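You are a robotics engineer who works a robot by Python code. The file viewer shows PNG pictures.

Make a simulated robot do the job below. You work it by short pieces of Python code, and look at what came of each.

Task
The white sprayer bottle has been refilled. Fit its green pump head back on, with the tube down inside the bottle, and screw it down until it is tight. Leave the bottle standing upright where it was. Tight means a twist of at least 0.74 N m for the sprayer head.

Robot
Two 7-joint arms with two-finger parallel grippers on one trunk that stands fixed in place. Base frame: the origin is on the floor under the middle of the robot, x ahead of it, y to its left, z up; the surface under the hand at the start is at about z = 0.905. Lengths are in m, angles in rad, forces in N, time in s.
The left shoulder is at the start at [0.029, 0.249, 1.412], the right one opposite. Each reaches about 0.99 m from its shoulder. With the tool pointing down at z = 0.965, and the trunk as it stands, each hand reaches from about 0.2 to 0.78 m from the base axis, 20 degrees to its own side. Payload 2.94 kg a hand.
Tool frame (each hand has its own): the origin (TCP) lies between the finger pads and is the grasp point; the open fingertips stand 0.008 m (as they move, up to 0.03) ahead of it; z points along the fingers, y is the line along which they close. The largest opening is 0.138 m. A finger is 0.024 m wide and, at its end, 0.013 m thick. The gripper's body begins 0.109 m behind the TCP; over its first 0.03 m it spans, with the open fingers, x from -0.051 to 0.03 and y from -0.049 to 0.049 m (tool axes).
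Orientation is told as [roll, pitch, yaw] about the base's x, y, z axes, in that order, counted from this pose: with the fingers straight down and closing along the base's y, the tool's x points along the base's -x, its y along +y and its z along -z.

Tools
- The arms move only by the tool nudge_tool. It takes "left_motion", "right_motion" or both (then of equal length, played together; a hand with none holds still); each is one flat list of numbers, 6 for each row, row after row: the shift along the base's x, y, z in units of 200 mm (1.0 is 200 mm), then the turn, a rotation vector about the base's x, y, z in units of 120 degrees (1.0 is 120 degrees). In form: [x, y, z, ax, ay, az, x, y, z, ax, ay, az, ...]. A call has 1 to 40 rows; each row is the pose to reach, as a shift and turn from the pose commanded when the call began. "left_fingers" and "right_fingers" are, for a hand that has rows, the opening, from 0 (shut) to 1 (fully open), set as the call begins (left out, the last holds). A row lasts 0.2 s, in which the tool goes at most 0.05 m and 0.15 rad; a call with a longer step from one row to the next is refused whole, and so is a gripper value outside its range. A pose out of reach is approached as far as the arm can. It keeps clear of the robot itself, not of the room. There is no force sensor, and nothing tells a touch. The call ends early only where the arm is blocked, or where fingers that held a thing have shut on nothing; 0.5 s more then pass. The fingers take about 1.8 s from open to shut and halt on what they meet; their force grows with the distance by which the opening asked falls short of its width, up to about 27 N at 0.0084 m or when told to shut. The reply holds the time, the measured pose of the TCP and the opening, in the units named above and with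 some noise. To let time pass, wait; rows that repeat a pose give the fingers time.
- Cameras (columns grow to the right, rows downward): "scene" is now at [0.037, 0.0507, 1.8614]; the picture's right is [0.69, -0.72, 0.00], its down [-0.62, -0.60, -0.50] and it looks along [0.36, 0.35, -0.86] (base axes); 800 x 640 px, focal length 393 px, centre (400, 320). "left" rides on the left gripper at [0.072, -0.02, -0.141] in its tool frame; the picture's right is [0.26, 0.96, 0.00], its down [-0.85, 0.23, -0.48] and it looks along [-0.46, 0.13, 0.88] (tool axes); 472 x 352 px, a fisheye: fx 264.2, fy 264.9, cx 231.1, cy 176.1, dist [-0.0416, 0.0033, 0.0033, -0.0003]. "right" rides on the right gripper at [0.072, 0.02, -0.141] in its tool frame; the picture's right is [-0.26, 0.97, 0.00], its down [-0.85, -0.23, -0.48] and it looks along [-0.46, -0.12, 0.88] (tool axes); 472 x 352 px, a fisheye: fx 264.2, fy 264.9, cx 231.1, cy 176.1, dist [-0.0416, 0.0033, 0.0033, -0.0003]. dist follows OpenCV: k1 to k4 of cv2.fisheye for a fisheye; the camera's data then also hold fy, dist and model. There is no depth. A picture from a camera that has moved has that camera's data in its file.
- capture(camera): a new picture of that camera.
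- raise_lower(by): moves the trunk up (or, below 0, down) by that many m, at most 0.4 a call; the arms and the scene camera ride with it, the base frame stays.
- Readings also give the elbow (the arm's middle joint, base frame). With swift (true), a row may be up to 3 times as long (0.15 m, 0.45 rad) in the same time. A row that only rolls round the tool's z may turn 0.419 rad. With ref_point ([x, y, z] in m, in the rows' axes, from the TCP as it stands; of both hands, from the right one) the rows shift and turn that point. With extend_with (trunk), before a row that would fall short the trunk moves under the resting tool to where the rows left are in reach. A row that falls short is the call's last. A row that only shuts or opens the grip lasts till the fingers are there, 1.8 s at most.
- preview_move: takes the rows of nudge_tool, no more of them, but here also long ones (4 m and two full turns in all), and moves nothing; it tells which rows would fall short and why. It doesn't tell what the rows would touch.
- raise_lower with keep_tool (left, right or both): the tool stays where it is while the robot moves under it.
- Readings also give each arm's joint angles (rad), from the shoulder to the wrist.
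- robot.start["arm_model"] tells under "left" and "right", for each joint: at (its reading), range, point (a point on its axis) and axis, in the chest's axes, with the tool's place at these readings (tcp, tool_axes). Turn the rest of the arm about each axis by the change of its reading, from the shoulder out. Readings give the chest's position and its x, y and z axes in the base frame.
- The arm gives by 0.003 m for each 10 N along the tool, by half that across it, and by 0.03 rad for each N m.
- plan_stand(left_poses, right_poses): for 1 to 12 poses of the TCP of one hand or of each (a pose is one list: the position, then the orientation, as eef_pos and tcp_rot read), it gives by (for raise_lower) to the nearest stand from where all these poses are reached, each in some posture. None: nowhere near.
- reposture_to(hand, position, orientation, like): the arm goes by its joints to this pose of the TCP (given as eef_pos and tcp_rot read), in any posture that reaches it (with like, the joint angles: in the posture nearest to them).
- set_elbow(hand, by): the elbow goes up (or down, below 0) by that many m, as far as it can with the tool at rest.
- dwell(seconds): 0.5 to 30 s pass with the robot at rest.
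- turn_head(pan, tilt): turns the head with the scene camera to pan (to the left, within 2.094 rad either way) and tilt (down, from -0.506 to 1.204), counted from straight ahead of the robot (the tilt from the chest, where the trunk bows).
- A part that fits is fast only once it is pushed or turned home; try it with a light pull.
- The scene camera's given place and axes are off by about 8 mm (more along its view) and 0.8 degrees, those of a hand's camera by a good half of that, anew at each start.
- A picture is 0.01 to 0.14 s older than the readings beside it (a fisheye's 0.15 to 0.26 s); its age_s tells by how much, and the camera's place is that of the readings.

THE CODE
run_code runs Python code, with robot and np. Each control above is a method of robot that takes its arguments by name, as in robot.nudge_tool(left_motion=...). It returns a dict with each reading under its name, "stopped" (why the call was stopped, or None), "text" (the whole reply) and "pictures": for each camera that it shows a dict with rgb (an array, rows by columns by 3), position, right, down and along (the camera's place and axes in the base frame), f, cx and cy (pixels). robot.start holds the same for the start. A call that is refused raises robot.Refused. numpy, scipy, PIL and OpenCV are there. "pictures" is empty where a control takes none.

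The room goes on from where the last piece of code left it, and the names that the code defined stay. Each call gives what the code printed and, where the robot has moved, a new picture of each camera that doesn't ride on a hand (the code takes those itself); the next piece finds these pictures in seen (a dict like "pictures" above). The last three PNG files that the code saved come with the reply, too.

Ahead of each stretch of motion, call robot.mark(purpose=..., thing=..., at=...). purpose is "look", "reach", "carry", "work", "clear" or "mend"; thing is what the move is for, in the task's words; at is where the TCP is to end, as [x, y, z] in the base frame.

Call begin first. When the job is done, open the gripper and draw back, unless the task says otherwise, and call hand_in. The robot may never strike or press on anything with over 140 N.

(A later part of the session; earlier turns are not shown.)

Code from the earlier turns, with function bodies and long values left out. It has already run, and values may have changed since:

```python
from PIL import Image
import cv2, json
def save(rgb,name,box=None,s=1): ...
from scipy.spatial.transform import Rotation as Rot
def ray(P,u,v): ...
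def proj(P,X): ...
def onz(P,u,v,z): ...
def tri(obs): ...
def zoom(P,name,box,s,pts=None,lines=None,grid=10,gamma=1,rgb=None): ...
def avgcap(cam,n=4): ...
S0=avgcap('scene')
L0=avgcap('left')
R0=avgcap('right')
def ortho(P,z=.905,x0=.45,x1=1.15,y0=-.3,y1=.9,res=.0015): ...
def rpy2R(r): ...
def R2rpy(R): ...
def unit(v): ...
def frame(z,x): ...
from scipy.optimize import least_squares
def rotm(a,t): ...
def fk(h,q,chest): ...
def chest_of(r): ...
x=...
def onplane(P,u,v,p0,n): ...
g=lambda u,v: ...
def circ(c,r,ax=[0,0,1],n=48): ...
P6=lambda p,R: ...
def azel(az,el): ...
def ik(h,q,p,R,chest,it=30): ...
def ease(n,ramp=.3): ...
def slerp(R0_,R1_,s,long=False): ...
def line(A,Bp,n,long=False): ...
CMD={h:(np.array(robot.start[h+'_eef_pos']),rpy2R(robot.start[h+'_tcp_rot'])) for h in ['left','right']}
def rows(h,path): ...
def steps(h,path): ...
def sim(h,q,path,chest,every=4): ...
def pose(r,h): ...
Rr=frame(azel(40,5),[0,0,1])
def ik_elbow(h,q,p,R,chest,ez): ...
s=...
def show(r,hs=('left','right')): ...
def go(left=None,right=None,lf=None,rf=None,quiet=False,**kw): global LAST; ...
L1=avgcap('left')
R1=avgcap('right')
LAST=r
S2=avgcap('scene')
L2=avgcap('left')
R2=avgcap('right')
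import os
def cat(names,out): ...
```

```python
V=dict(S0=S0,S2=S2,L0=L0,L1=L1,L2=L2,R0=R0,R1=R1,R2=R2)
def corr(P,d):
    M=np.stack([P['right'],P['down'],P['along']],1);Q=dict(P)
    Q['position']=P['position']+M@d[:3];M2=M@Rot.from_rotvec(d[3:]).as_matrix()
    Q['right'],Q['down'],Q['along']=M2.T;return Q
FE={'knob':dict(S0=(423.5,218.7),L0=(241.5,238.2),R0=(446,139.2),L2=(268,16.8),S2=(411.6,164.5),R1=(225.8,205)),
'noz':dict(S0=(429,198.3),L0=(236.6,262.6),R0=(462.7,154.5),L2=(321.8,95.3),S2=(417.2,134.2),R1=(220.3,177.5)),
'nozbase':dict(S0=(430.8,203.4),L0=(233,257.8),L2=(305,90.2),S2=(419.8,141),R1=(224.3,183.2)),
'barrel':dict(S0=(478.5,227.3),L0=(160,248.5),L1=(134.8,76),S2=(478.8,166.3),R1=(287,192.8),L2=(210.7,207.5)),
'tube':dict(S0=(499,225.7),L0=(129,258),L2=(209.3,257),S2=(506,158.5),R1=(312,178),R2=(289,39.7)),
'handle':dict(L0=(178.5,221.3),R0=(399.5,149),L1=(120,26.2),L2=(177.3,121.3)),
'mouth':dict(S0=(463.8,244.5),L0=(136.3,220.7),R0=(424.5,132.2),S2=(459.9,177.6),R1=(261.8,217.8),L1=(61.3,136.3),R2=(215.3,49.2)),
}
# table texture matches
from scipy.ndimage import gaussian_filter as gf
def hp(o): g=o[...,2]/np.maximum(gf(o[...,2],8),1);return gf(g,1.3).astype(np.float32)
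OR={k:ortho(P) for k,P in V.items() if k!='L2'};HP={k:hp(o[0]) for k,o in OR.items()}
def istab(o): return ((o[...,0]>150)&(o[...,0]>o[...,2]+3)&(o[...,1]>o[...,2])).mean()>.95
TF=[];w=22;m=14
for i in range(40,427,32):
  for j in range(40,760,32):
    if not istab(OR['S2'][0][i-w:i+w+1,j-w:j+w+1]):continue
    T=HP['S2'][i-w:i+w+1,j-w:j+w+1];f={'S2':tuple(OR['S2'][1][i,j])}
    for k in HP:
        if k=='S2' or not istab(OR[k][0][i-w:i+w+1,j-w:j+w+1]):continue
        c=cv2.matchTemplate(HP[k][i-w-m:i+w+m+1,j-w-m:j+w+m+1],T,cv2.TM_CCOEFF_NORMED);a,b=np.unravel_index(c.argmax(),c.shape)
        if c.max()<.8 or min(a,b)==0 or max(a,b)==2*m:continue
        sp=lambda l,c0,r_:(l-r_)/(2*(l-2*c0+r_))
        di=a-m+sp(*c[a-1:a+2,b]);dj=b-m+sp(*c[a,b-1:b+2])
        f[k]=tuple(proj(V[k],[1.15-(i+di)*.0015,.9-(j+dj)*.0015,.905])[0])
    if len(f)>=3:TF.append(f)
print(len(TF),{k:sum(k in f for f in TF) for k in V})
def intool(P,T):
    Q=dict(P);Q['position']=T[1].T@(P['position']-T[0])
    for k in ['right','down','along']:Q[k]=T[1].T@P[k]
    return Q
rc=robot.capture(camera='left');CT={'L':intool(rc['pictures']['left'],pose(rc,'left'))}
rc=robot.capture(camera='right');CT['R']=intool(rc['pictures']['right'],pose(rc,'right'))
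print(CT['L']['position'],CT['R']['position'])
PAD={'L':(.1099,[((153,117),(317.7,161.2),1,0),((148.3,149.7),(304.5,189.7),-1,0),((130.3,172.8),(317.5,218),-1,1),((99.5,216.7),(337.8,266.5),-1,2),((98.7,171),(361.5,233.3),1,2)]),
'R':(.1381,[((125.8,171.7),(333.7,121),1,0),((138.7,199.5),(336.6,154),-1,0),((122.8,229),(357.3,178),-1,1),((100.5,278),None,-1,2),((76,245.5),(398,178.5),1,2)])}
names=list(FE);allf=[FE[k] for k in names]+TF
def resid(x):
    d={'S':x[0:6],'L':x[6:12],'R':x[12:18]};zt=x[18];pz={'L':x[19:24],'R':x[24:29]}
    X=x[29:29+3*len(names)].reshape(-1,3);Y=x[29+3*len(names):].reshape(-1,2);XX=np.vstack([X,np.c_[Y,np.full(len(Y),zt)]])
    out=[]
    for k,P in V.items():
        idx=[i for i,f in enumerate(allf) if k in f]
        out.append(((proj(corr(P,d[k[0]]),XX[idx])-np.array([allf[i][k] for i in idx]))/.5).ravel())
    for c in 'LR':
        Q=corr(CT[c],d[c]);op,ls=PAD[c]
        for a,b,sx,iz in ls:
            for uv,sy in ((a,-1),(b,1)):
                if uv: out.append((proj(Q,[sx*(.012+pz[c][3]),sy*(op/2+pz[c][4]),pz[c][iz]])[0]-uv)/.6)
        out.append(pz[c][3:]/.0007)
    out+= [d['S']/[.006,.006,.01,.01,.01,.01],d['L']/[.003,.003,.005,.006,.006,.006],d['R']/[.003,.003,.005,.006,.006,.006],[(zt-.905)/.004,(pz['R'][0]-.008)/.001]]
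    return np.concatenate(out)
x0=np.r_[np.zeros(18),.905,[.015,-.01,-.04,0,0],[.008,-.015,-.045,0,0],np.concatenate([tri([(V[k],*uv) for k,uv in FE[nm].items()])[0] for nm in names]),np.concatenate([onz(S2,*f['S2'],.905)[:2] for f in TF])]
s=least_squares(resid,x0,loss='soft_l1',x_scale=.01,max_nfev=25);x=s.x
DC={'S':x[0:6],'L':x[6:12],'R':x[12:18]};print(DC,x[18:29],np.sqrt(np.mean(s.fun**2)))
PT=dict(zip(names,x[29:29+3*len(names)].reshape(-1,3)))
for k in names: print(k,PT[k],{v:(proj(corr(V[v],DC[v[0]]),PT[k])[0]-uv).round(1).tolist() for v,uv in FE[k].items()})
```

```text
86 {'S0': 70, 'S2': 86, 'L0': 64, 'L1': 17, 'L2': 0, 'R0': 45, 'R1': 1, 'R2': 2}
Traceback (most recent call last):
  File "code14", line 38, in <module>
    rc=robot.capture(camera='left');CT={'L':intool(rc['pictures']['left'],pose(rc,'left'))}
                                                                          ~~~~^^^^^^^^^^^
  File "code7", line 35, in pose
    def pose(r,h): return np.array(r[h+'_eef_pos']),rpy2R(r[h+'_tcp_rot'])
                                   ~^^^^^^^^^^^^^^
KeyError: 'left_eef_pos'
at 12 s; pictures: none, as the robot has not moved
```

```python
CT={'L':intool(L2,pose(LAST,'left')),'R':intool(R2,pose(LAST,'right'))}
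for c in 'LR':print([CT[c][k] for k in ['position','right','down','along']])
print([intool(L0,pose(robot.start,'left'))[k] for k in ['position','right','down','along']])
PAD={'L':(.1099,[((153,117),(317.7,161.2),1,0),((148.3,149.7),(304.5,189.7),-1,0),((130.3,172.8),(317.5,218),-1,1),((99.5,216.7),(337.8,266.5),-1,2),((98.7,171),(361.5,233.3),1,2)]),
'R':(.1381,[((125.8,171.7),(333.7,121),1,0),((138.7,199.5),(336.6,154),-1,0),((122.8,229),(357.3,178),-1,1),((100.5,278),None,-1,2),((76,245.5),(398,178.5),1,2)])}
names=list(FE);allf=[FE[k] for k in names]+TF
def resid(x):
    d={'S':x[0:6],'L':x[6:12],'R':x[12:18]};zt=x[18];pz={'L':x[19:24],'R':x[24:29]}
    X=x[29:29+3*len(names)].reshape(-1,3);Y=x[29+3*len(names):].reshape(-1,2);XX=np.vstack([X,np.c_[Y,np.full(len(Y),zt)]])
    out=[]
    for k,P in V.items():
        idx=[i for i,f in enumerate(allf) if k in f]
        out.append(((proj(corr(P,d[k[0]]),XX[idx])-np.array([allf[i][k] for i in idx]))/.5).ravel())
    for c in 'LR':
        Q=corr(CT[c],d[c]);op,ls=PAD[c]
        for a,b,sx,iz in ls:
            for uv,sy in ((a,-1),(b,1)):
                if uv: out.append((proj(Q,[sx*(.012+pz[c][3]),sy*(op/2+pz[c][4]),pz[c][iz]])[0]-uv)/.6)
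        out.append(pz[c][3:]/.0007)
    out+= [d['S']/[.006,.006,.01,.01,.01,.01],d['L']/[.003,.003,.005,.006,.006,.006],d['R']/[.003,.003,.005,.006,.006,.006],[(zt-.905)/.004,(pz['R'][0]-.008)/.001]]
    return np.concatenate(out)
x0=np.r_[np.zeros(18),.905,[.015,-.01,-.04,0,0],[.008,-.015,-.045,0,0],np.concatenate([tri([(V[k],*uv) for k,uv in FE[nm].items()])[0] for nm in names]),np.concatenate([onz(S2,*f['S2'],.905)[:2] for f in TF])]
s=least_squares(resid,x0,loss='soft_l1',x_scale=.01,max_nfev=25);x=s.x
DC={'S':x[0:6],'L':x[6:12],'R':x[12:18]};print(DC,x[18:29],np.sqrt(np.mean(s.fun**2)),s.nfev)
PT=dict(zip(names,x[29:29+3*len(names)].reshape(-1,3)))
for k in names: print(k,PT[k],{v:(proj(corr(V[v],DC[v[0]]),PT[k])[0]-uv).round(1).tolist() for v,uv in FE[k].items()})
print(np.sqrt(np.diag(np.linalg.inv(s.jac.T@s.jac)))[:19])
```

```text
[array([ 0.074 , -0.0183, -0.1403]), array([ 0.2613,  0.9652, -0.0004]), array([-0.849 ,  0.2296, -0.4758]), array([-0.4594,  0.1248,  0.8794])]
[array([ 0.0729,  0.0205, -0.1418]), array([-0.2626,  0.965 , -0.0016]), array([-0.8485, -0.2317, -0.4757]), array([-0.4593, -0.1235,  0.8796])]
[array([ 0.0716, -0.0187, -0.1421]), array([0.2621, 0.965 , 0.0018]), array([-0.848 ,  0.2311, -0.477 ]), array([-0.4607,  0.1235,  0.8789])]
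{'S': array([ 0.0025,  0.0061, -0.0002,  0.014 ,  0.0061, -0.0002]), 'L': array([-0.0034,  0.0021,  0.0069, -0.0101,  0.0032, -0.0095]), 'R': array([ 0.0007,  0.0028,  0.0008, -0.01  ,  0.0011, -0.0061])} [ 0.9029  0.0227 -0.011  -0.0527 -0.0003  0.003   0.0081 -0.0255 -0.0664 -0.0002  0.0021] 0.6485594214704312 25
knob [0.7621 0.6298 0.9426] {'S0': [-0.1, 0.1], 'L0': [0.4, -0.2], 'R0': [-0.5, 0.2], 'L2': [0.4, 0.2], 'S2': [0.0, 0.3], 'R1': [-0.1, 0.8]}
noz [0.7626 0.615  1.0369] {'S0': [-0.1, -0.2], 'L0': [0.5, 0.5], 'R0': [-0.1, 0.1], 'L2': [-0.1, 0.0], 'S2': [0.3, -0.1], 'R1': [-0.2, 0.9]}
nozbase [0.7623 0.6059 1.0231] {'S0': [0.0, -0.2], 'L0': [0.4, 0.4], 'L2': [-0.1, 0.0], 'S2': [0.1, 0.0], 'R1': [0.0, 0.5]}
barrel [0.7593 0.4282 1.0485] {'S0': [-0.1, 0.5], 'L0': [-1.0, 0.2], 'L1': [-0.2, -0.2], 'S2': [0.2, -0.2], 'R1': [-0.4, 0.1], 'L2': [0.2, -0.0]}
tube [0.7594 0.3704 1.0989] {'S0': [0.2, -0.4], 'L0': [0.1, -0.2], 'L2': [-0.9, -0.4], 'S2': [-0.2, -0.5], 'R1': [-1.0, 0.1], 'R2': [0.8, -0.9]}
handle [0.7612 0.455  0.9332] {'L0': [-0.5, -0.3], 'R0': [0.6, 0.0], 'L1': [0.5, -0.0], 'L2': [-0.2, -0.0]}
mouth [0.6287 0.3879 1.1163] {'S0': [-0.1, -0.1], 'L0': [0.4, -0.3], 'R0': [-0.0, -0.8], 'S2': [0.0, 0.2], 'R1': [-0.3, 0.2], 'L1': [0.6, 0.0], 'R2': [0.5, -0.7]}
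[0.0012 0.0013 0.0011 0.0011 0.001  0.0011 0.0003 0.0009 0.001  0.0012 0.0011 0.001  0.0003 0.0006 0.001  0.0011 0.001  0.0012 0.0007]
at 12 s; pictures: none, as the robot has not moved
```

```python
print(np.array([robot.capture(camera='left')['pictures']['left']['position'] for i in range(4)]))
C=lambda k:corr(V[k],DC[k[0]])
for k in names:
    o=[(V[v],*uv) for v,uv in FE[k].items() if v[0]=='L']
    print(k,tri(o)[0],np.round(tri(o)[1],4),tri([(C(v),*uv) for v,uv in FE[k].items() if v[0]=='L'])[0])
for c in 'LR':
    op,ls=PAD[c]
    for a,b,sx,iz in ls:
        print(c,[onplane(Q,*uv,[sx*.012,0,0],np.array([1.,0,0])) for Q in (CT[c],corr(CT[c],DC[c])) for uv in (a,b) if uv])
up=unit(PT['knob']-PT['barrel']);v=PT['noz']-PT['handle'];RH=frame(up,v);nz=RH[:,0]
cm=PT['barrel']+.106*up
print(cm,RH)
for k in names:print(k,RH.T@(PT[k]-cm))
def headlines(o,R):
    ls=[circ(o+R[:,2]*z,r_,R[:,2]) for z,r_ in [(0,.033),(.036,.033),(-.106,.014),(.122,.018),(.131,.011)]]
    ls.append(np.array([o+R@np.array(p) for p in [(.0175,0,0),(.0175,0,-.181)]]))
    ls.append(np.array([o+R@np.array(p) for p in [(0,0,.065),(.077,0,.065)]]))
    return ls
zoom(C('L2'),'l.png',(160,0,340,270),4,grid=10,gamma=1.,lines=headlines(cm,RH))
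B=np.r_[PT['mouth'][:2],0]
def botlines(B): return [circ(B+[0,0,z],r) for z,r in [(.91,.06),(1.04,.06),(1.094,.023),(1.1163,.023)]]
zoom(C('R2'),'r.png',(170,30,310,240),5,gamma=1.3,lines=botlines(B))
zoom(C('L1'),'a.png',(0,0,180,160),6,grid=10,gamma=2,lines=botlines(B)+headlines(cm,RH))
```

```text
[[0.5369 0.6723 1.0959]
 [0.5369 0.6723 1.0959]
 [0.5369 0.6723 1.0959]
 [0.5369 0.6723 1.0959]]
knob [0.7705 0.6339 0.9298] [0.0055 0.0055] [0.7649 0.6294 0.9404]
noz [0.7626 0.6177 1.0328] [0.0062 0.0062] [0.7626 0.6145 1.0364]
nozbase [0.7634 0.6085 1.0181] [0.0061 0.0061] [0.7624 0.6054 1.0226]
barrel [0.7609 0.4301 1.041 ] [0.0052 0.0042 0.0043] [0.7579 0.4298 1.0492]
tube [0.7617 0.3671 1.0945] [0.0045 0.0045] [0.7598 0.3706 1.0998]
handle [0.7649 0.4567 0.9207] [0.005  0.0052 0.0052] [0.7597 0.4562 0.935 ]
mouth [0.6312 0.3824 1.1024] [0.0018 0.0018] [0.6283 0.3876 1.1166]
L [array([ 0.012 , -0.0602,  0.0401]), array([0.012 , 0.0672, 0.0355]), array([ 0.012 , -0.0562,  0.0221]), array([0.012 , 0.0569, 0.0212])]
L [array([-0.012 , -0.0587,  0.0348]), array([-0.012 ,  0.0645,  0.0309]), array([-0.012 , -0.056 ,  0.0233]), array([-0.012 ,  0.0571,  0.0218])]
L [array([-0.012 , -0.06  , -0.0026]), array([-0.012 ,  0.0651, -0.0055]), array([-0.012 , -0.0574, -0.0102]), array([-0.012 ,  0.058 , -0.0112])]
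L [array([-0.012 , -0.0611, -0.0487]), array([-0.012 ,  0.0656, -0.0502]), array([-0.012 , -0.0586, -0.0519]), array([-0.012 ,  0.0588, -0.0521])]
L [array([ 0.012 , -0.0623, -0.0461]), array([ 0.012 ,  0.0671, -0.0493]), array([ 0.012 , -0.0586, -0.0522]), array([ 0.012 ,  0.0578, -0.0534])]
R [array([ 0.012 , -0.0763,  0.0208]), array([0.012 , 0.0741, 0.0167]), array([ 0.012 , -0.0691,  0.0065]), array([0.012 , 0.0702, 0.0055])]
R [array([-0.012 , -0.0757,  0.0189]), array([-0.012 ,  0.0733,  0.016 ]), array([-0.012 , -0.0705,  0.0081]), array([-0.012 ,  0.0706,  0.0075])]
R [array([-0.012 , -0.0769, -0.0165]), array([-0.012 ,  0.0739, -0.0187]), array([-0.012 , -0.0718, -0.0249]), array([-0.012 ,  0.0715, -0.0251])]
R [array([-0.012 , -0.0767, -0.0602]), array([-0.012 , -0.0719, -0.0659])]
R [array([ 0.012 , -0.0777, -0.0593]), array([ 0.012 ,  0.0751, -0.0618]), array([ 0.012 , -0.0711, -0.0665]), array([ 0.012 ,  0.0721, -0.067 ])]
[0.7606 0.522  0.9992] [[ 0.0014  0.9999  0.012 ]
 [ 0.4649 -0.0113  0.8853]
 [ 0.8854  0.0044 -0.4649]]
knob [ 0.     -0.      0.1217]
noz [0.0766 0.0011 0.0649]
nozbase [0.0602 0.0008 0.0631]
barrel [ 0.    -0.    -0.106]
tube [ 0.0178  0.001  -0.1806]
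handle [-0.0896  0.0011 -0.0287]
mouth [ 0.0411 -0.1299 -0.1748]
at 12 s; pictures: l.png, r.png, a.png
```

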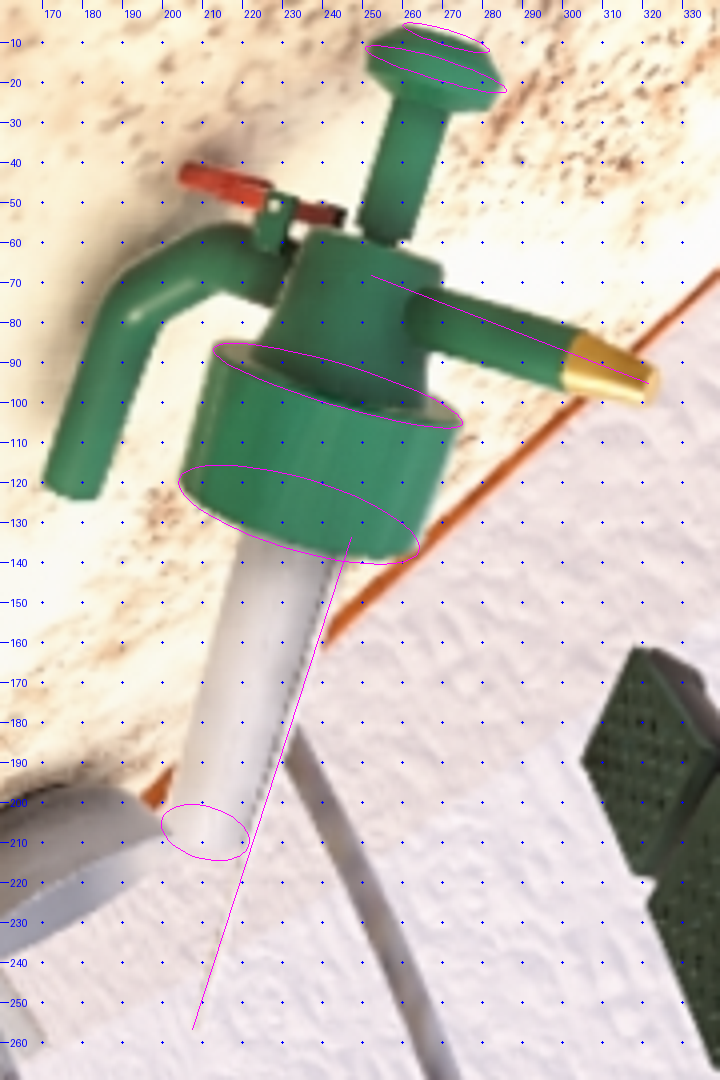

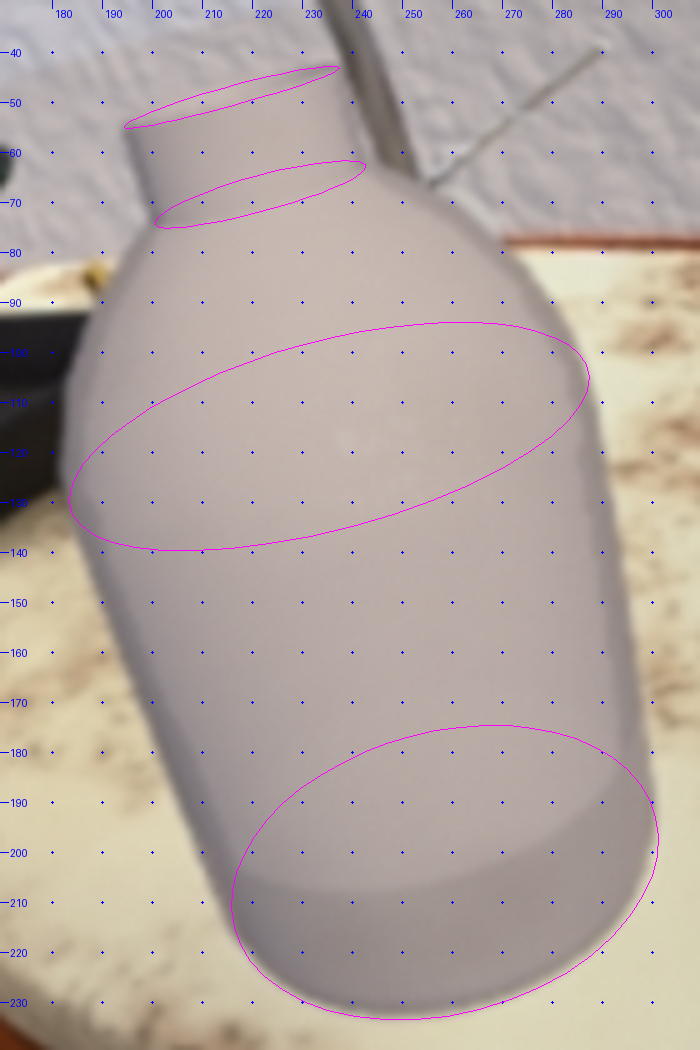

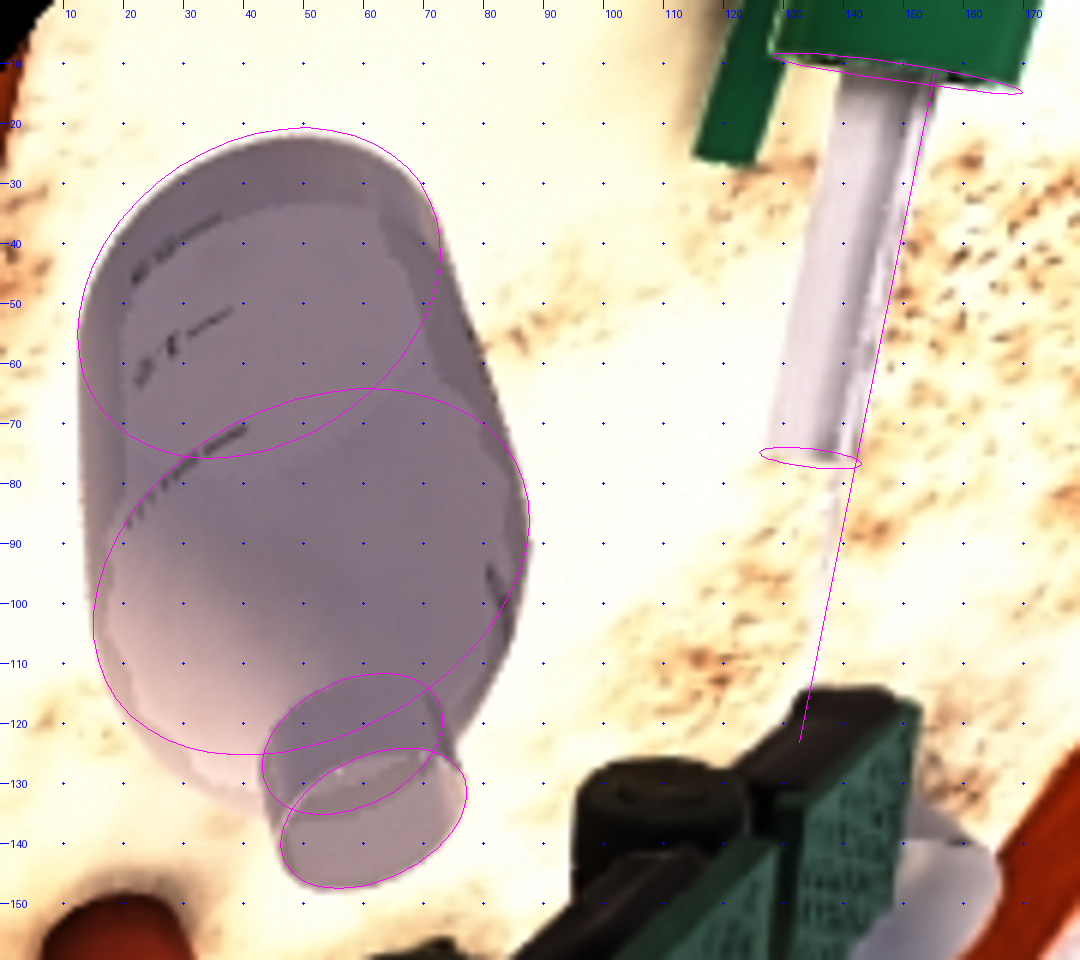

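```python
phi=np.radians(50);zg=-nz*np.cos(phi)+RH[:,1]*np.sin(phi);Rg=frame(zg,up);pg=cm+.0185*up-.008*zg
pr=B+[0,0,.975]-.003*Rr[:,2]
pl=line(CMD['left'],(pg,Rg),10);prr=line(CMD['right'],(pr,Rr),10)
print(robot.preview_move(left_motion=rows('left',pl),right_motion=rows('right',prr))['text'])
robot.mark(purpose='reach',thing='green pump head and white sprayer bottle',at=[float(x) for x in pg])
r=go(left=pl,right=prr)
def look(n=3):
    return [corr(avgcap(c,n),DC[c[0].upper()]) for c in ('scene','left','right')]
def headlines(o,R):
    ls=[circ(o+R[:,2]*z,r_,R[:,2]) for z,r_ in [(0.001,.0325),(.036,.0325),(-.106,.0125),(.1217,.017)]]
    ls.append(np.array([o+R@np.array(p) for p in [(.0135,0,0),(.0135,0,-.106),(.0178,0,-.1806)]]))
    ls.append(np.array([o+R@np.array(p) for p in [(0.02,0,.059),(.0766,0,.065)]]))
    ls.append(circ(o+R@np.array([-.0896,0,-.0287]),.009,R[:,2]))
    return ls
S3,L3,R3=look()
zoom(L3,'l.png',(0,0,472,352),2.6,grid=20,lines=headlines(cm,RH));zoom(R3,'r.png',(0,0,472,352),2.6,grid=20,lines=botlines(B))
```

```text
every row is in reach
left [0.7558 0.542  0.996 ] err [0.0011 0.0011 0.0009] [0.0025 0.0031 0.0037] open 0.1099 q [0.567, 1.206, -0.152, 1.499, 1.464, -0.913, -1.241] elb [0.2098, 0.5786, 1.0699]
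right [0.6269 0.3872 0.977 ] err [0.0005 0.0013 0.0017] [-0.0015 -0.0006 -0.0005] open 0.1381 q [1.417, -0.003, -1.604, 1.23, -0.398, -0.883, -1.204] elb [0.411, -0.1268, 1.06]
t 14.8 stopped None chest [0.0333, 0.0014, 1.1705] [0.9958, -0.0001, -0.0913]
at 15 s; pictures: scene, l.png, r.png
```

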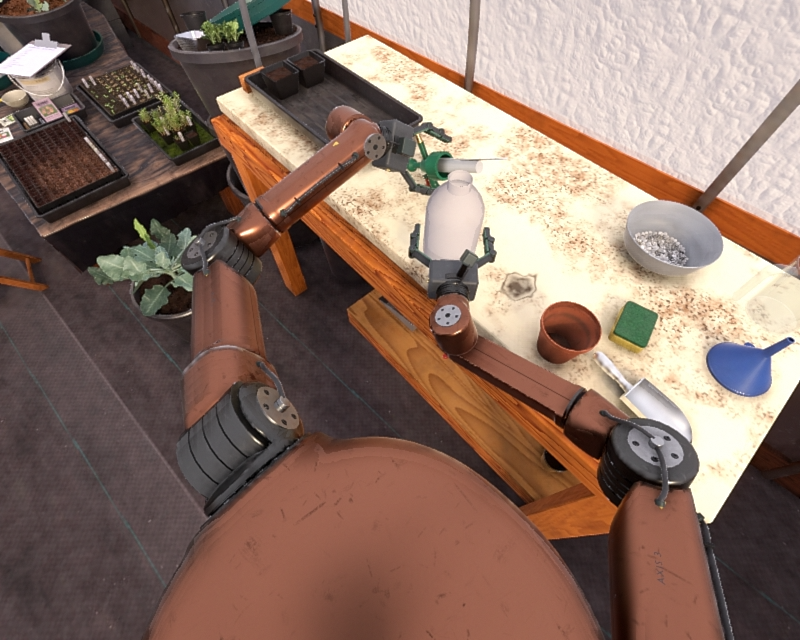

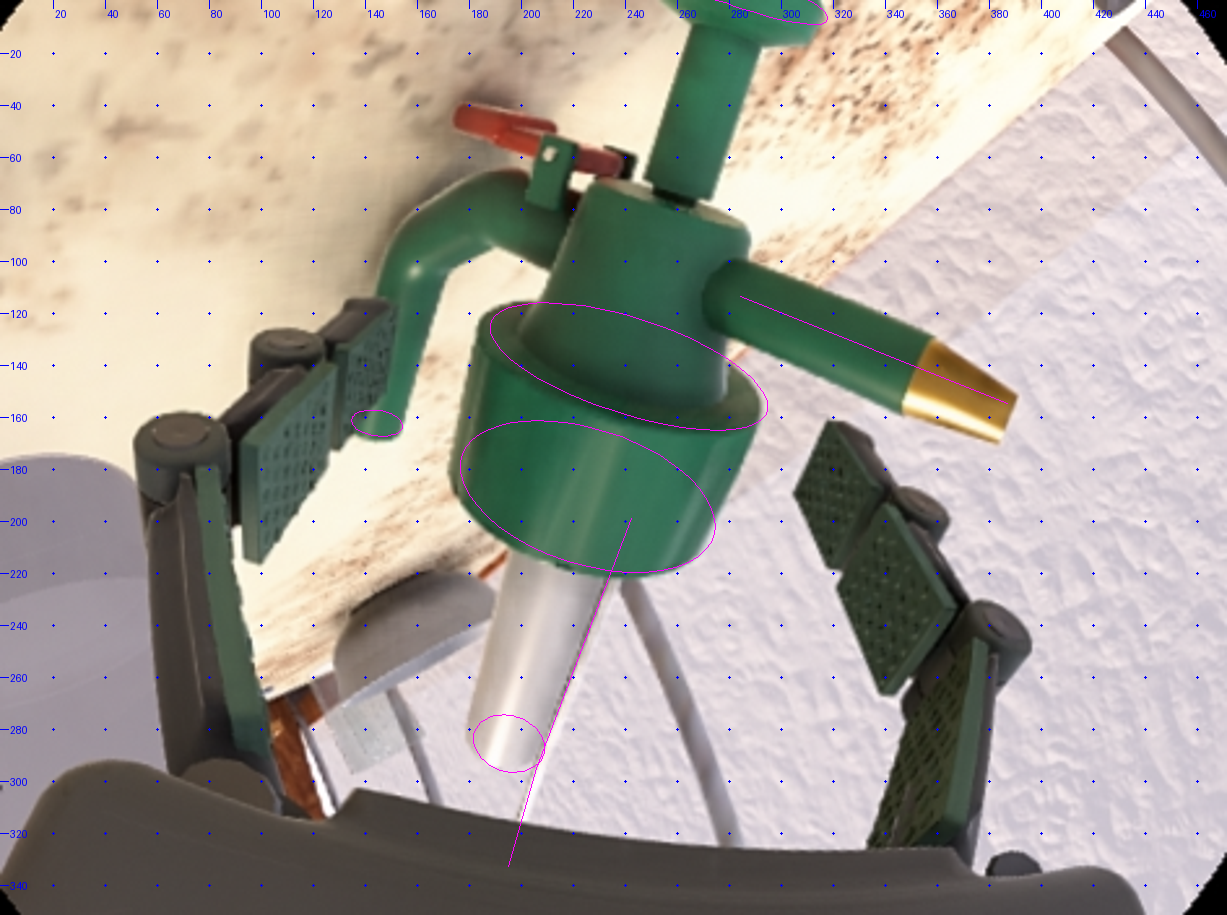

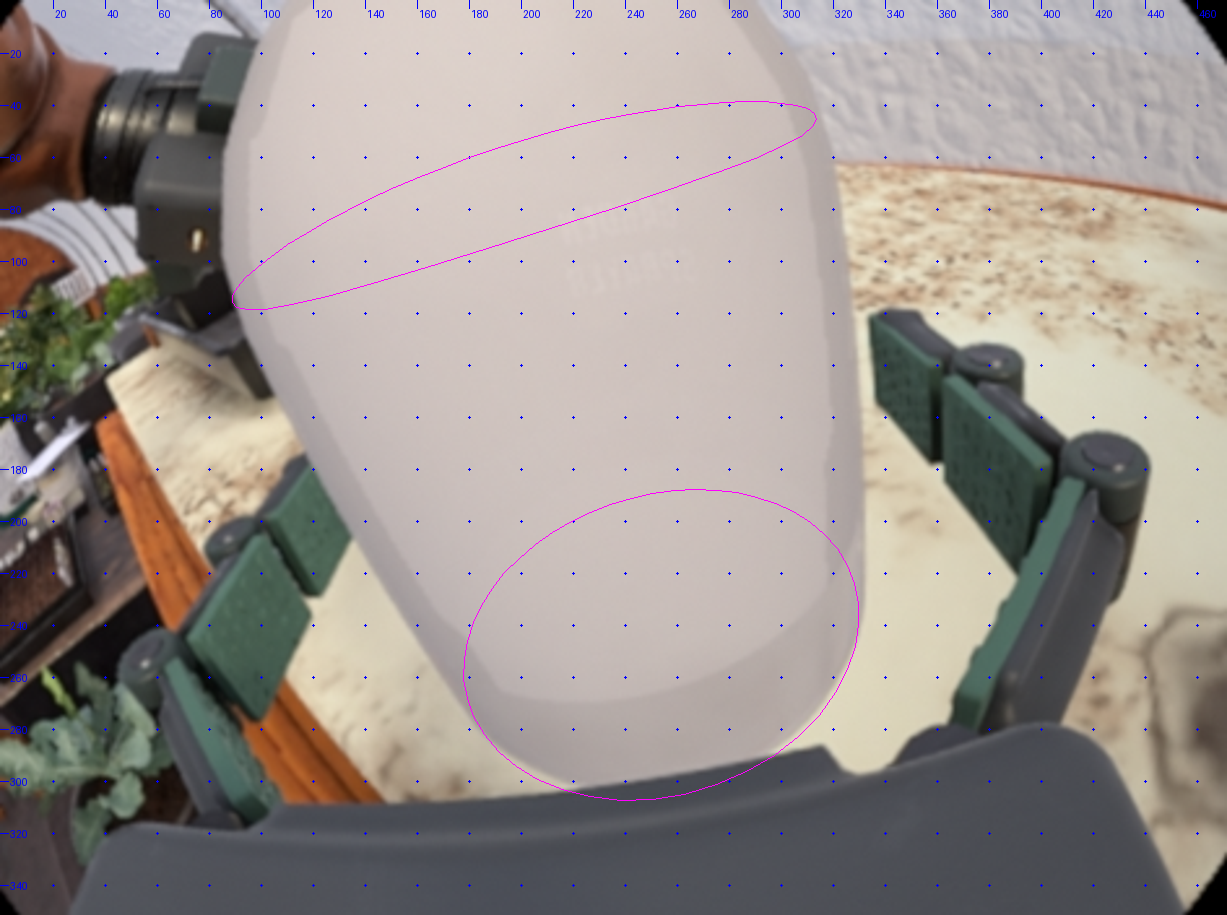

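```python
r=go(left=[CMD['left']],right=[CMD['right']],lf=0,rf=0)
S4,L4,R4=look()
zoom(L4,'l.png',(0,0,472,352),2.6,grid=20,lines=headlines(cm,RH));zoom(R4,'r.png',(0,0,472,352),2,grid=20,lines=botlines(B))
zoom(S4,'s.png',(385,110,525,300),5,lines=botlines(B)+headlines(cm,RH),gamma=1.3)
```

```text
left [0.7556 0.5417 0.9965] err [0.0009 0.0008 0.0014] [-0.0035  0.0006 -0.0049] open 0.0649 q [0.567, 1.203, -0.143, 1.492, 1.482, -0.916, -1.26] elb [0.2098, 0.5786, 1.0699]
right [0.6257 0.386  0.9775] err [-0.0007  0.0001  0.0022] [-0.0029  0.0009 -0.0005] open 0.1192 q [1.419, -0.002, -1.602, 1.234, -0.394, -0.887, -1.208] elb [0.4091, -0.1261, 1.0628]
t 17.3 stopped None chest [0.0331, 0.0012, 1.1705] [0.9958, 0.0, -0.0912]
at 17 s; pictures: scene, l.png, r.png, s.png
```

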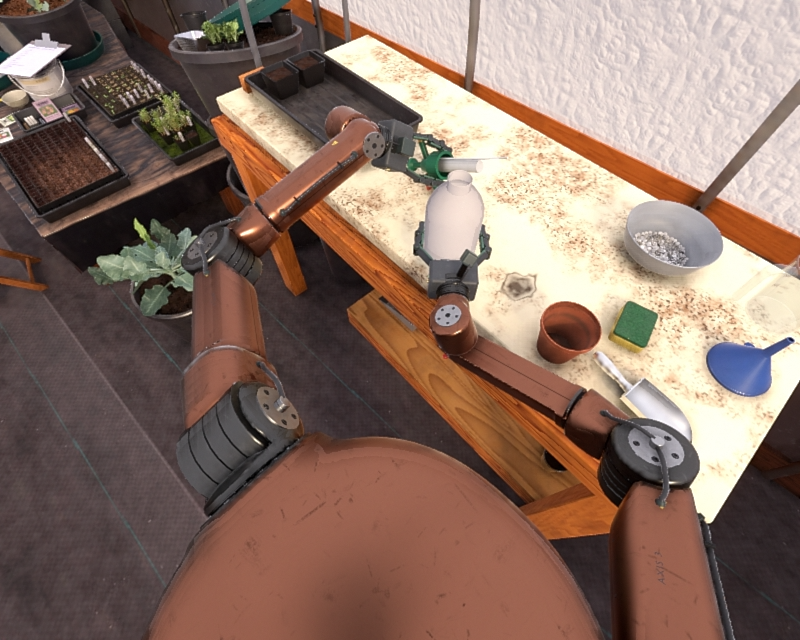

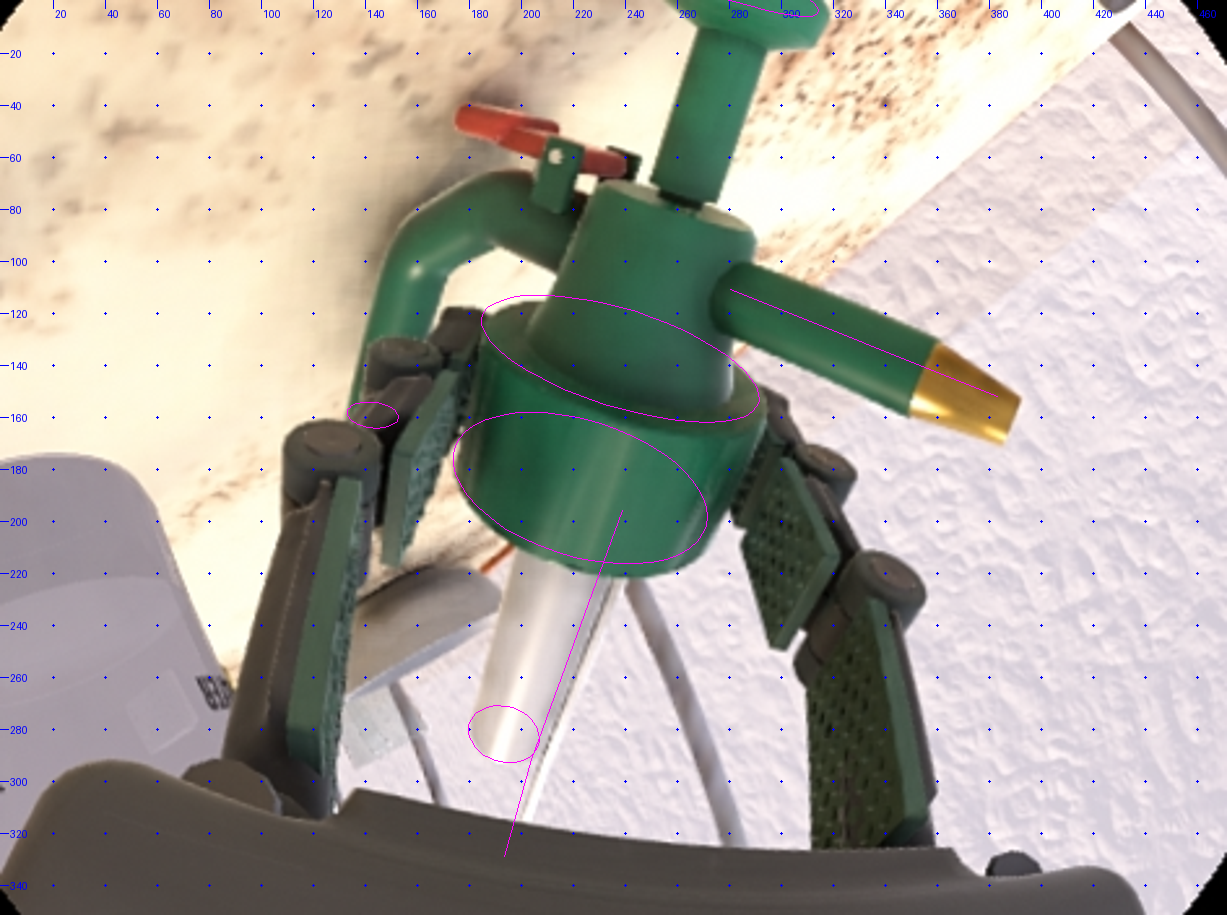

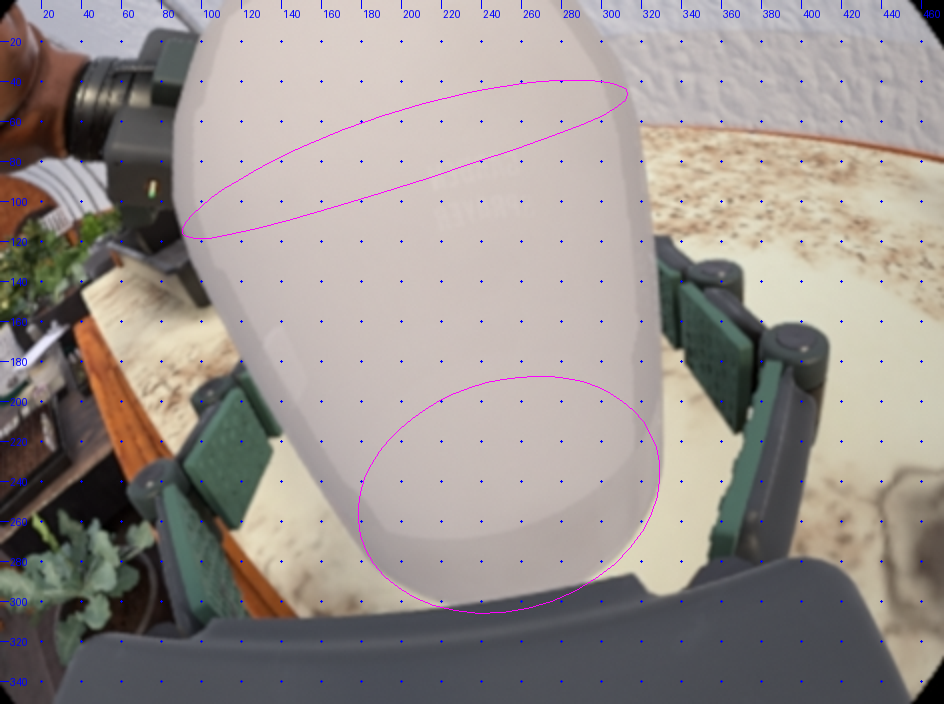

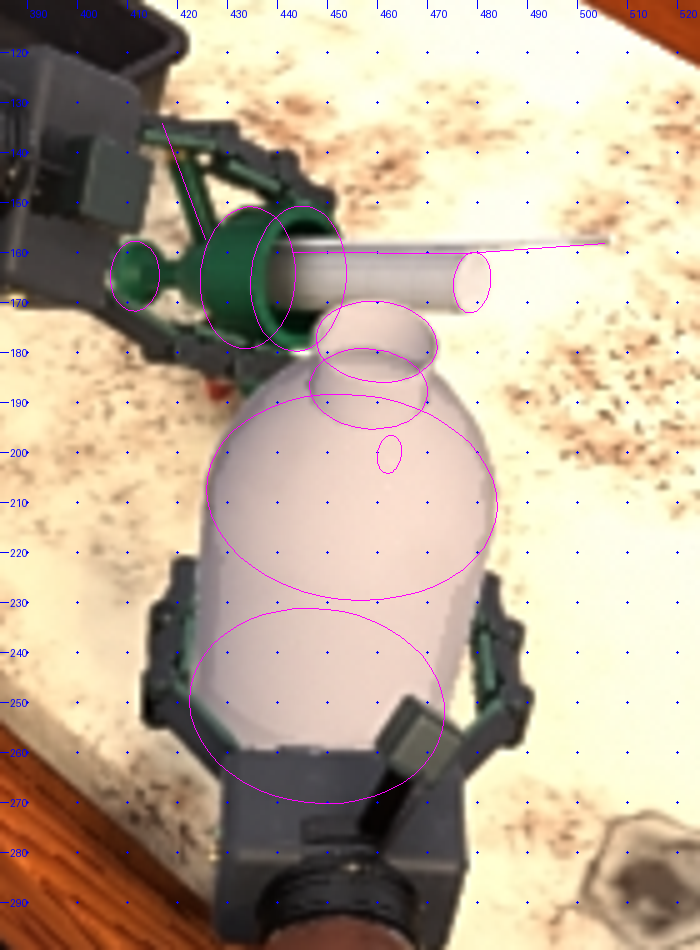

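```python
# head in tool frame
Ho=Rg.T@(cm-pg);Ho[1]=0;Ho[2]-=.0005;HR=Rg.T@RH;print(Ho,HR)
def sm(t,a,b): x=np.clip((t-a)/(b-a),0,1);return x*x*(3-2*x)
AZ=5
Ru=frame(azel(AZ,0),[0,0,1]);M=PT['mouth'].copy()
nzu=(Ru@HR)[:,0]
def tcp_for(c,R): return np.array(c)-R@Ho
pend=tcp_for(M+[0,0,.181+.018]-.012*nzu,Ru)
N=30;pl=[]
for i in range(1,N+1):
    t=i/N;p=pg.copy();p[2]+=(pend[2]-pg[2])*sm(t,0,.8);p[:2]+=(pend[:2]-pg[:2])*sm(t,.35,1)
    pl.append((p,slerp(Rg,Ru,sm(t,.1,.98))))
for p,R in pl[1::2]:
    print(p,'tip',p+R@(Ho+HR@[.018,0,-.181]),'hand',p+R@(Ho+HR@[-.09,0,-.029]))
print(steps('left',pl));q=sim('left',LAST['left_joint angles'],pl,chest_of(LAST))
pd=line(pl[-1],(tcp_for(M-[0,0,.02],Ru),Ru),10);q=sim('left',q,pd,chest_of(LAST))
print(robot.preview_move(left_motion=rows('left',pl+pd))['text'])
```

```text
[-0.0185  0.      0.0075] [[-0.     -0.      1.    ]
 [ 0.766   0.6428  0.    ]
 [-0.6428  0.766   0.    ]]
[0.7547 0.5409 1.0018] tip [0.7581 0.3703 1.1062] hand [0.7598 0.4547 0.94  ]
[0.7547 0.5409 1.0202] tip [0.7576 0.3694 1.1233] hand [0.7598 0.4552 0.9577]
[0.7547 0.5409 1.0481] tip [0.7536 0.3633 1.1402] hand [0.7601 0.4592 0.9804]
[0.7547 0.5409 1.0829] tip [0.7467 0.354  1.1539] hand [0.7611 0.4673 1.0066]
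[0.7547 0.5409 1.1225] tip [0.7383 0.3456 1.1628] hand [0.7633 0.48   1.0359]
[0.7526 0.5384 1.1645] tip [0.728  0.3399 1.1661] hand [0.7649 0.4945 1.0685]
[0.7439 0.5286 1.2064] tip [0.713  0.3355 1.1647] hand [0.7616 0.5051 1.1044]
[0.7302 0.513  1.246 ] tip [0.6961 0.3354 1.1606] hand [0.7547 0.5115 1.1427]
[0.7129 0.4934 1.2809] tip [0.6796 0.3408 1.156 ] hand [0.7451 0.5135 1.1817]
[0.6938 0.4717 1.3087] tip [0.6647 0.3506 1.1522] hand [0.7337 0.5107 1.2183]
[0.6745 0.4498 1.3271] tip [0.6521 0.3623 1.1487] hand [0.7213 0.5037 1.2485]
[0.6567 0.4295 1.3338] tip [0.6418 0.373  1.1425] hand [0.7091 0.4939 1.2675]
[0.6419 0.4127 1.3338] tip [0.6337 0.3807 1.1365] hand [0.6983 0.4834 1.2781]
[0.6318 0.4013 1.3338] tip [0.628  0.384  1.1346] hand [0.6904 0.475  1.2848]
[0.6281 0.397  1.3338] tip [0.6252 0.3829 1.1343] hand [0.6872 0.4714 1.2863]
(np.float64(0.022396873226014507), 0.11957026152827954)
left 0 [ 0.57  1.2  -0.15  1.5   1.47 -0.91 -1.25] 0.0 [0.209 0.581 1.07 ]
left 4 [ 0.6   1.24 -0.15  1.52  1.46 -0.95 -1.22] 0.0 [0.212 0.584 1.087]
left 8 [ 0.68  1.32 -0.18  1.6   1.36 -0.98 -1.25] 0.0 [0.213 0.59  1.121]
left 12 [ 0.77  1.41 -0.24  1.72  1.17 -1.01 -1.35] 0.0 [0.21  0.595 1.159]
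left 16 [ 0.8   1.51 -0.28  1.91  0.94 -1.02 -1.45] 0.0 [0.192 0.602 1.194]
left 20 [ 0.76  1.62 -0.29  2.1   0.7  -1.   -1.56] 0.0 [0.165 0.608 1.221]
left 24 [ 0.62  1.71 -0.24  2.25  0.45 -0.95 -1.6 ] 0.0 [0.136 0.611 1.24 ]
left 28 [ 0.51  1.75 -0.18  2.32  0.32 -0.94 -1.61] 0.0 [0.122 0.612 1.248]
left 29 [ 0.51  1.75 -0.17  2.32  0.32 -0.94 -1.61] 0.0 [0.122 0.612 1.248]
left 0 [ 0.48  1.74 -0.17  2.33  0.29 -0.94 -1.6 ] 0.0 [0.123 0.613 1.242]
left 4 [ 0.31  1.55 -0.23  2.37 -0.03 -0.98 -1.56] 0.0 [0.127 0.619 1.162]
left 8 [ 0.2   1.34 -0.35  2.32 -0.35 -0.95 -1.54] 0.0 [0.117 0.609 1.077]
left 9 [ 0.19  1.32 -0.36  2.31 -0.38 -0.94 -1.54] 0.0 [0.115 0.607 1.07 ]
every row is in reach
at 17 s; pictures: scene
```

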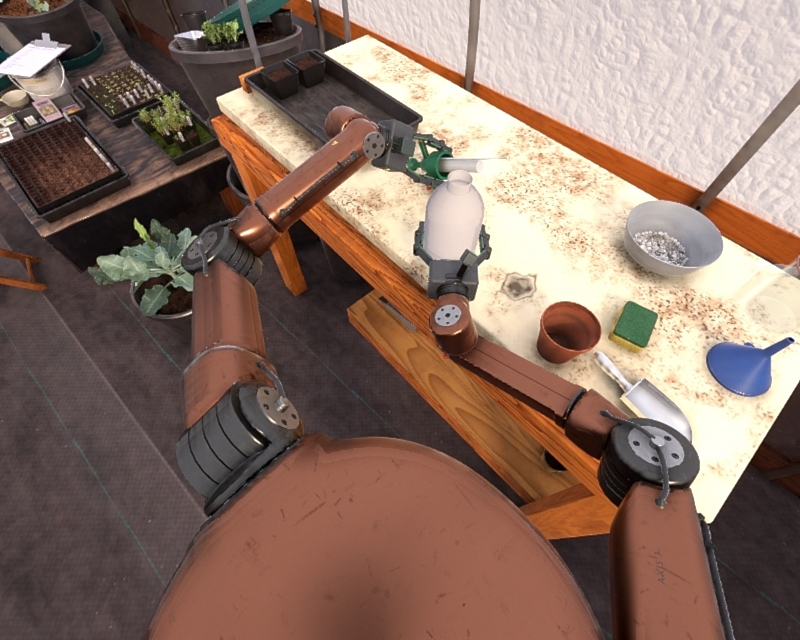

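```python
AZ=-6
Ru=frame(azel(AZ,0),[0,0,1]);nzu=(Ru@HR)[:,0]
pend=tcp_for(M+[0,0,.181+.016]-.012*nzu,Ru)
N=28;pl=[]
for i in range(1,N+1):
    t=i/N;p=pg.copy();p[2]+=(pend[2]-pg[2])*sm(t,0,.8);p[:2]+=(pend[:2]-pg[:2])*sm(t,.35,1)
    pl.append((p,slerp(Rg,Ru,sm(t,.1,.98))))
print(steps('left',pl))
robot.mark(purpose='carry',thing='green pump head',at=[float(x) for x in tcp_for(M-[0,0,.015],Ru)])
r=go(left=pl)
S5,L5,R5=look()
def headnow(T=None):
    p,R=T or pose(LAST,'left');return p+R@Ho,R@HR
zoom(L5,'l.png',(0,0,472,352),2.6,grid=20,lines=headlines(*headnow()))
zoom(S5,'s.png',(420,0,560,210),6,lines=botlines(B)+headlines(*headnow()),gamma=1.3)
```

```text
(np.float64(0.023848668369396468), 0.13037650349895624)
left [0.6296 0.3967 1.3337] err [-0.0002 -0.0003  0.0019] [-0.0028  0.0025  0.0033] open 0.0649 q [0.255, 1.6, 0.166, 2.267, 0.492, -0.724, -1.908] elb [0.1163, 0.6201, 1.1893]
right [0.6259 0.3862 0.9775] err [-0.0005  0.0003  0.0022] [-0.0029  0.0009 -0.0005] open 0.1192 q [1.419, -0.002, -1.602, 1.234, -0.394, -0.887, -1.21] elb [0.4091, -0.1261, 1.0628]
t 23.4 stopped None chest [0.0329, 0.0005, 1.1697] [0.9958, 0.0, -0.0916]
at 23 s; pictures: scene, l.png, s.png
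```

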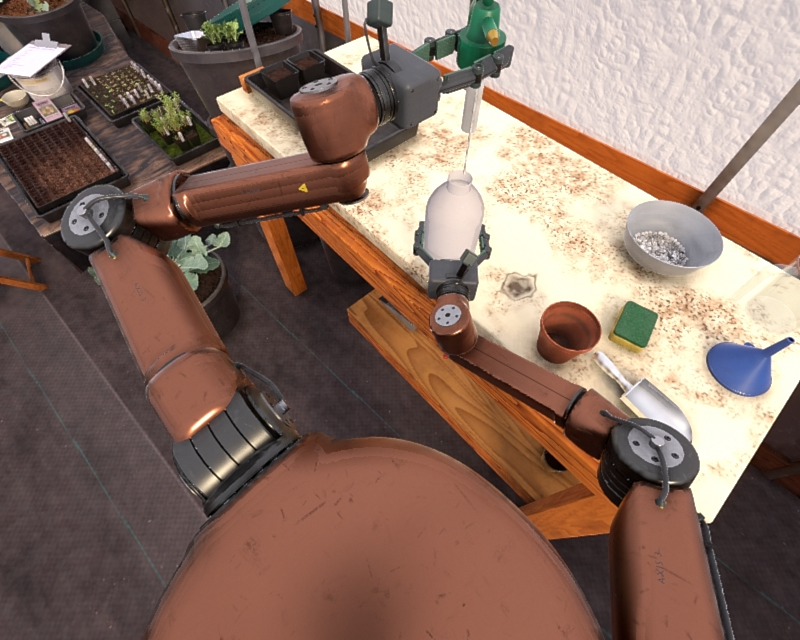

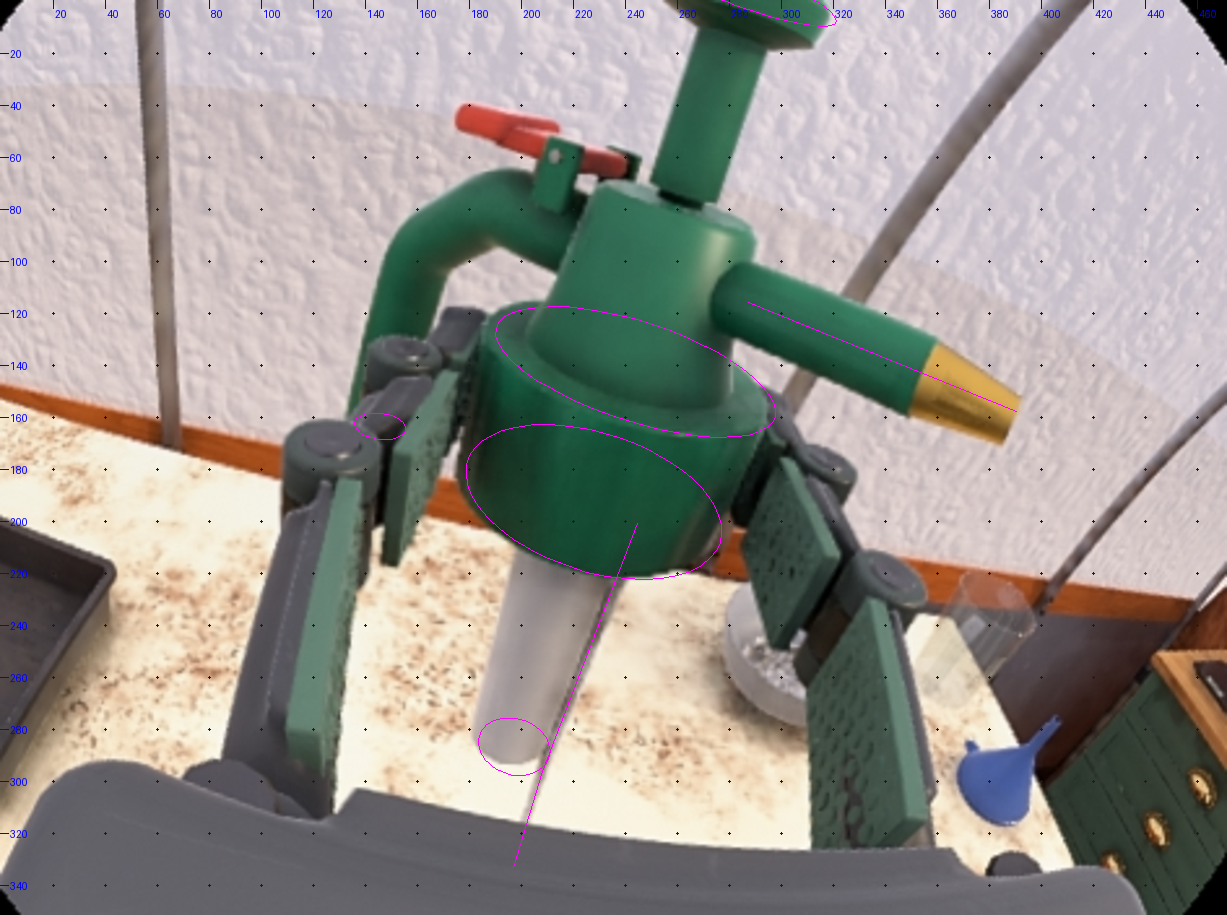

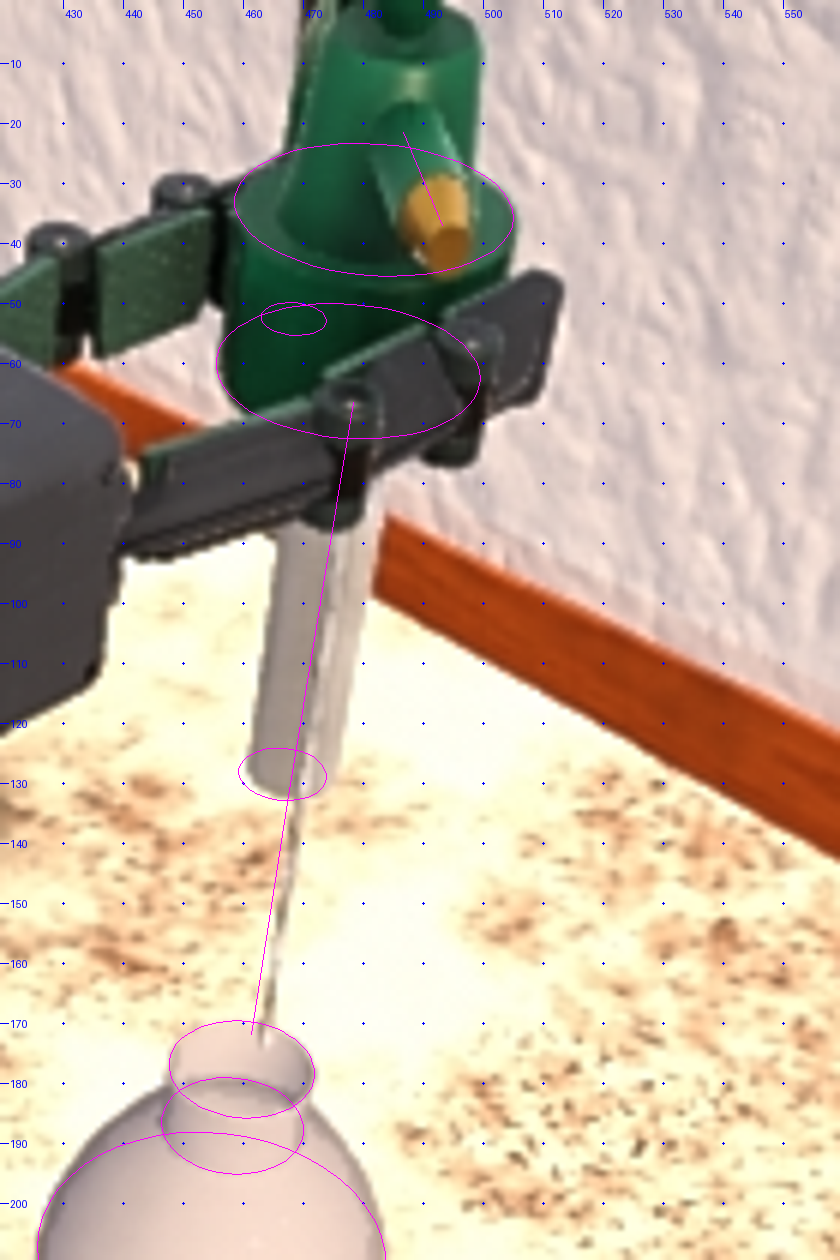

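```python
ls=[];ps=[]
for h in ['left','right']:
    p,R,pts,axs=fk(h,LAST[h+'_joint angles'],chest_of(LAST));print(h,pts[3:],axs[5])
    ls.append(pts[3:]);a=axs[5]*np.sign(axs[5][2])
    for d in [.05,-.05,-.1]: ls.append(circ(pts[5]+a*d,.04,a))
e1=onz(S5,300,172,.903);e2=onz(S5,600,405,.903);print(e1,e2)
zoom(S5,'s.png',(270,50,700,480),2.8,lines=ls,grid=20)
print([onz(C('R0'),u,v,.903) for u,v in [(200,86),(300,72),(400,66)]],[onz(C('R0'),u,v,.87) for u,v in [(200,73),(300,58)]])
```

```text
left [[0.1144 0.6196 1.1897]
 [0.2108 0.565  1.2212]
 [0.3732 0.4226 1.3346]
 [0.428  0.417  1.3345]] [-0.0355 -0.3318 -0.9427]
right [[ 0.4095 -0.124   1.0597]
 [ 0.4404 -0.0219  1.0165]
 [ 0.4296  0.2212  1.0001]
 [ 0.4716  0.2564  0.9952]] [-0.1645  0.3249  0.9313]
[0.5662 0.8619 0.903 ] [ 0.541 -0.061  0.903]
[array([ 0.5097, -0.0072,  0.903 ]), array([0.5303, 0.213 , 0.903 ]), array([0.549 , 0.4847, 0.903 ])] [array([ 0.4842, -0.0037,  0.87  ]), array([0.5028, 0.2275, 0.87  ])]
at 23 s; pictures: s.png
```

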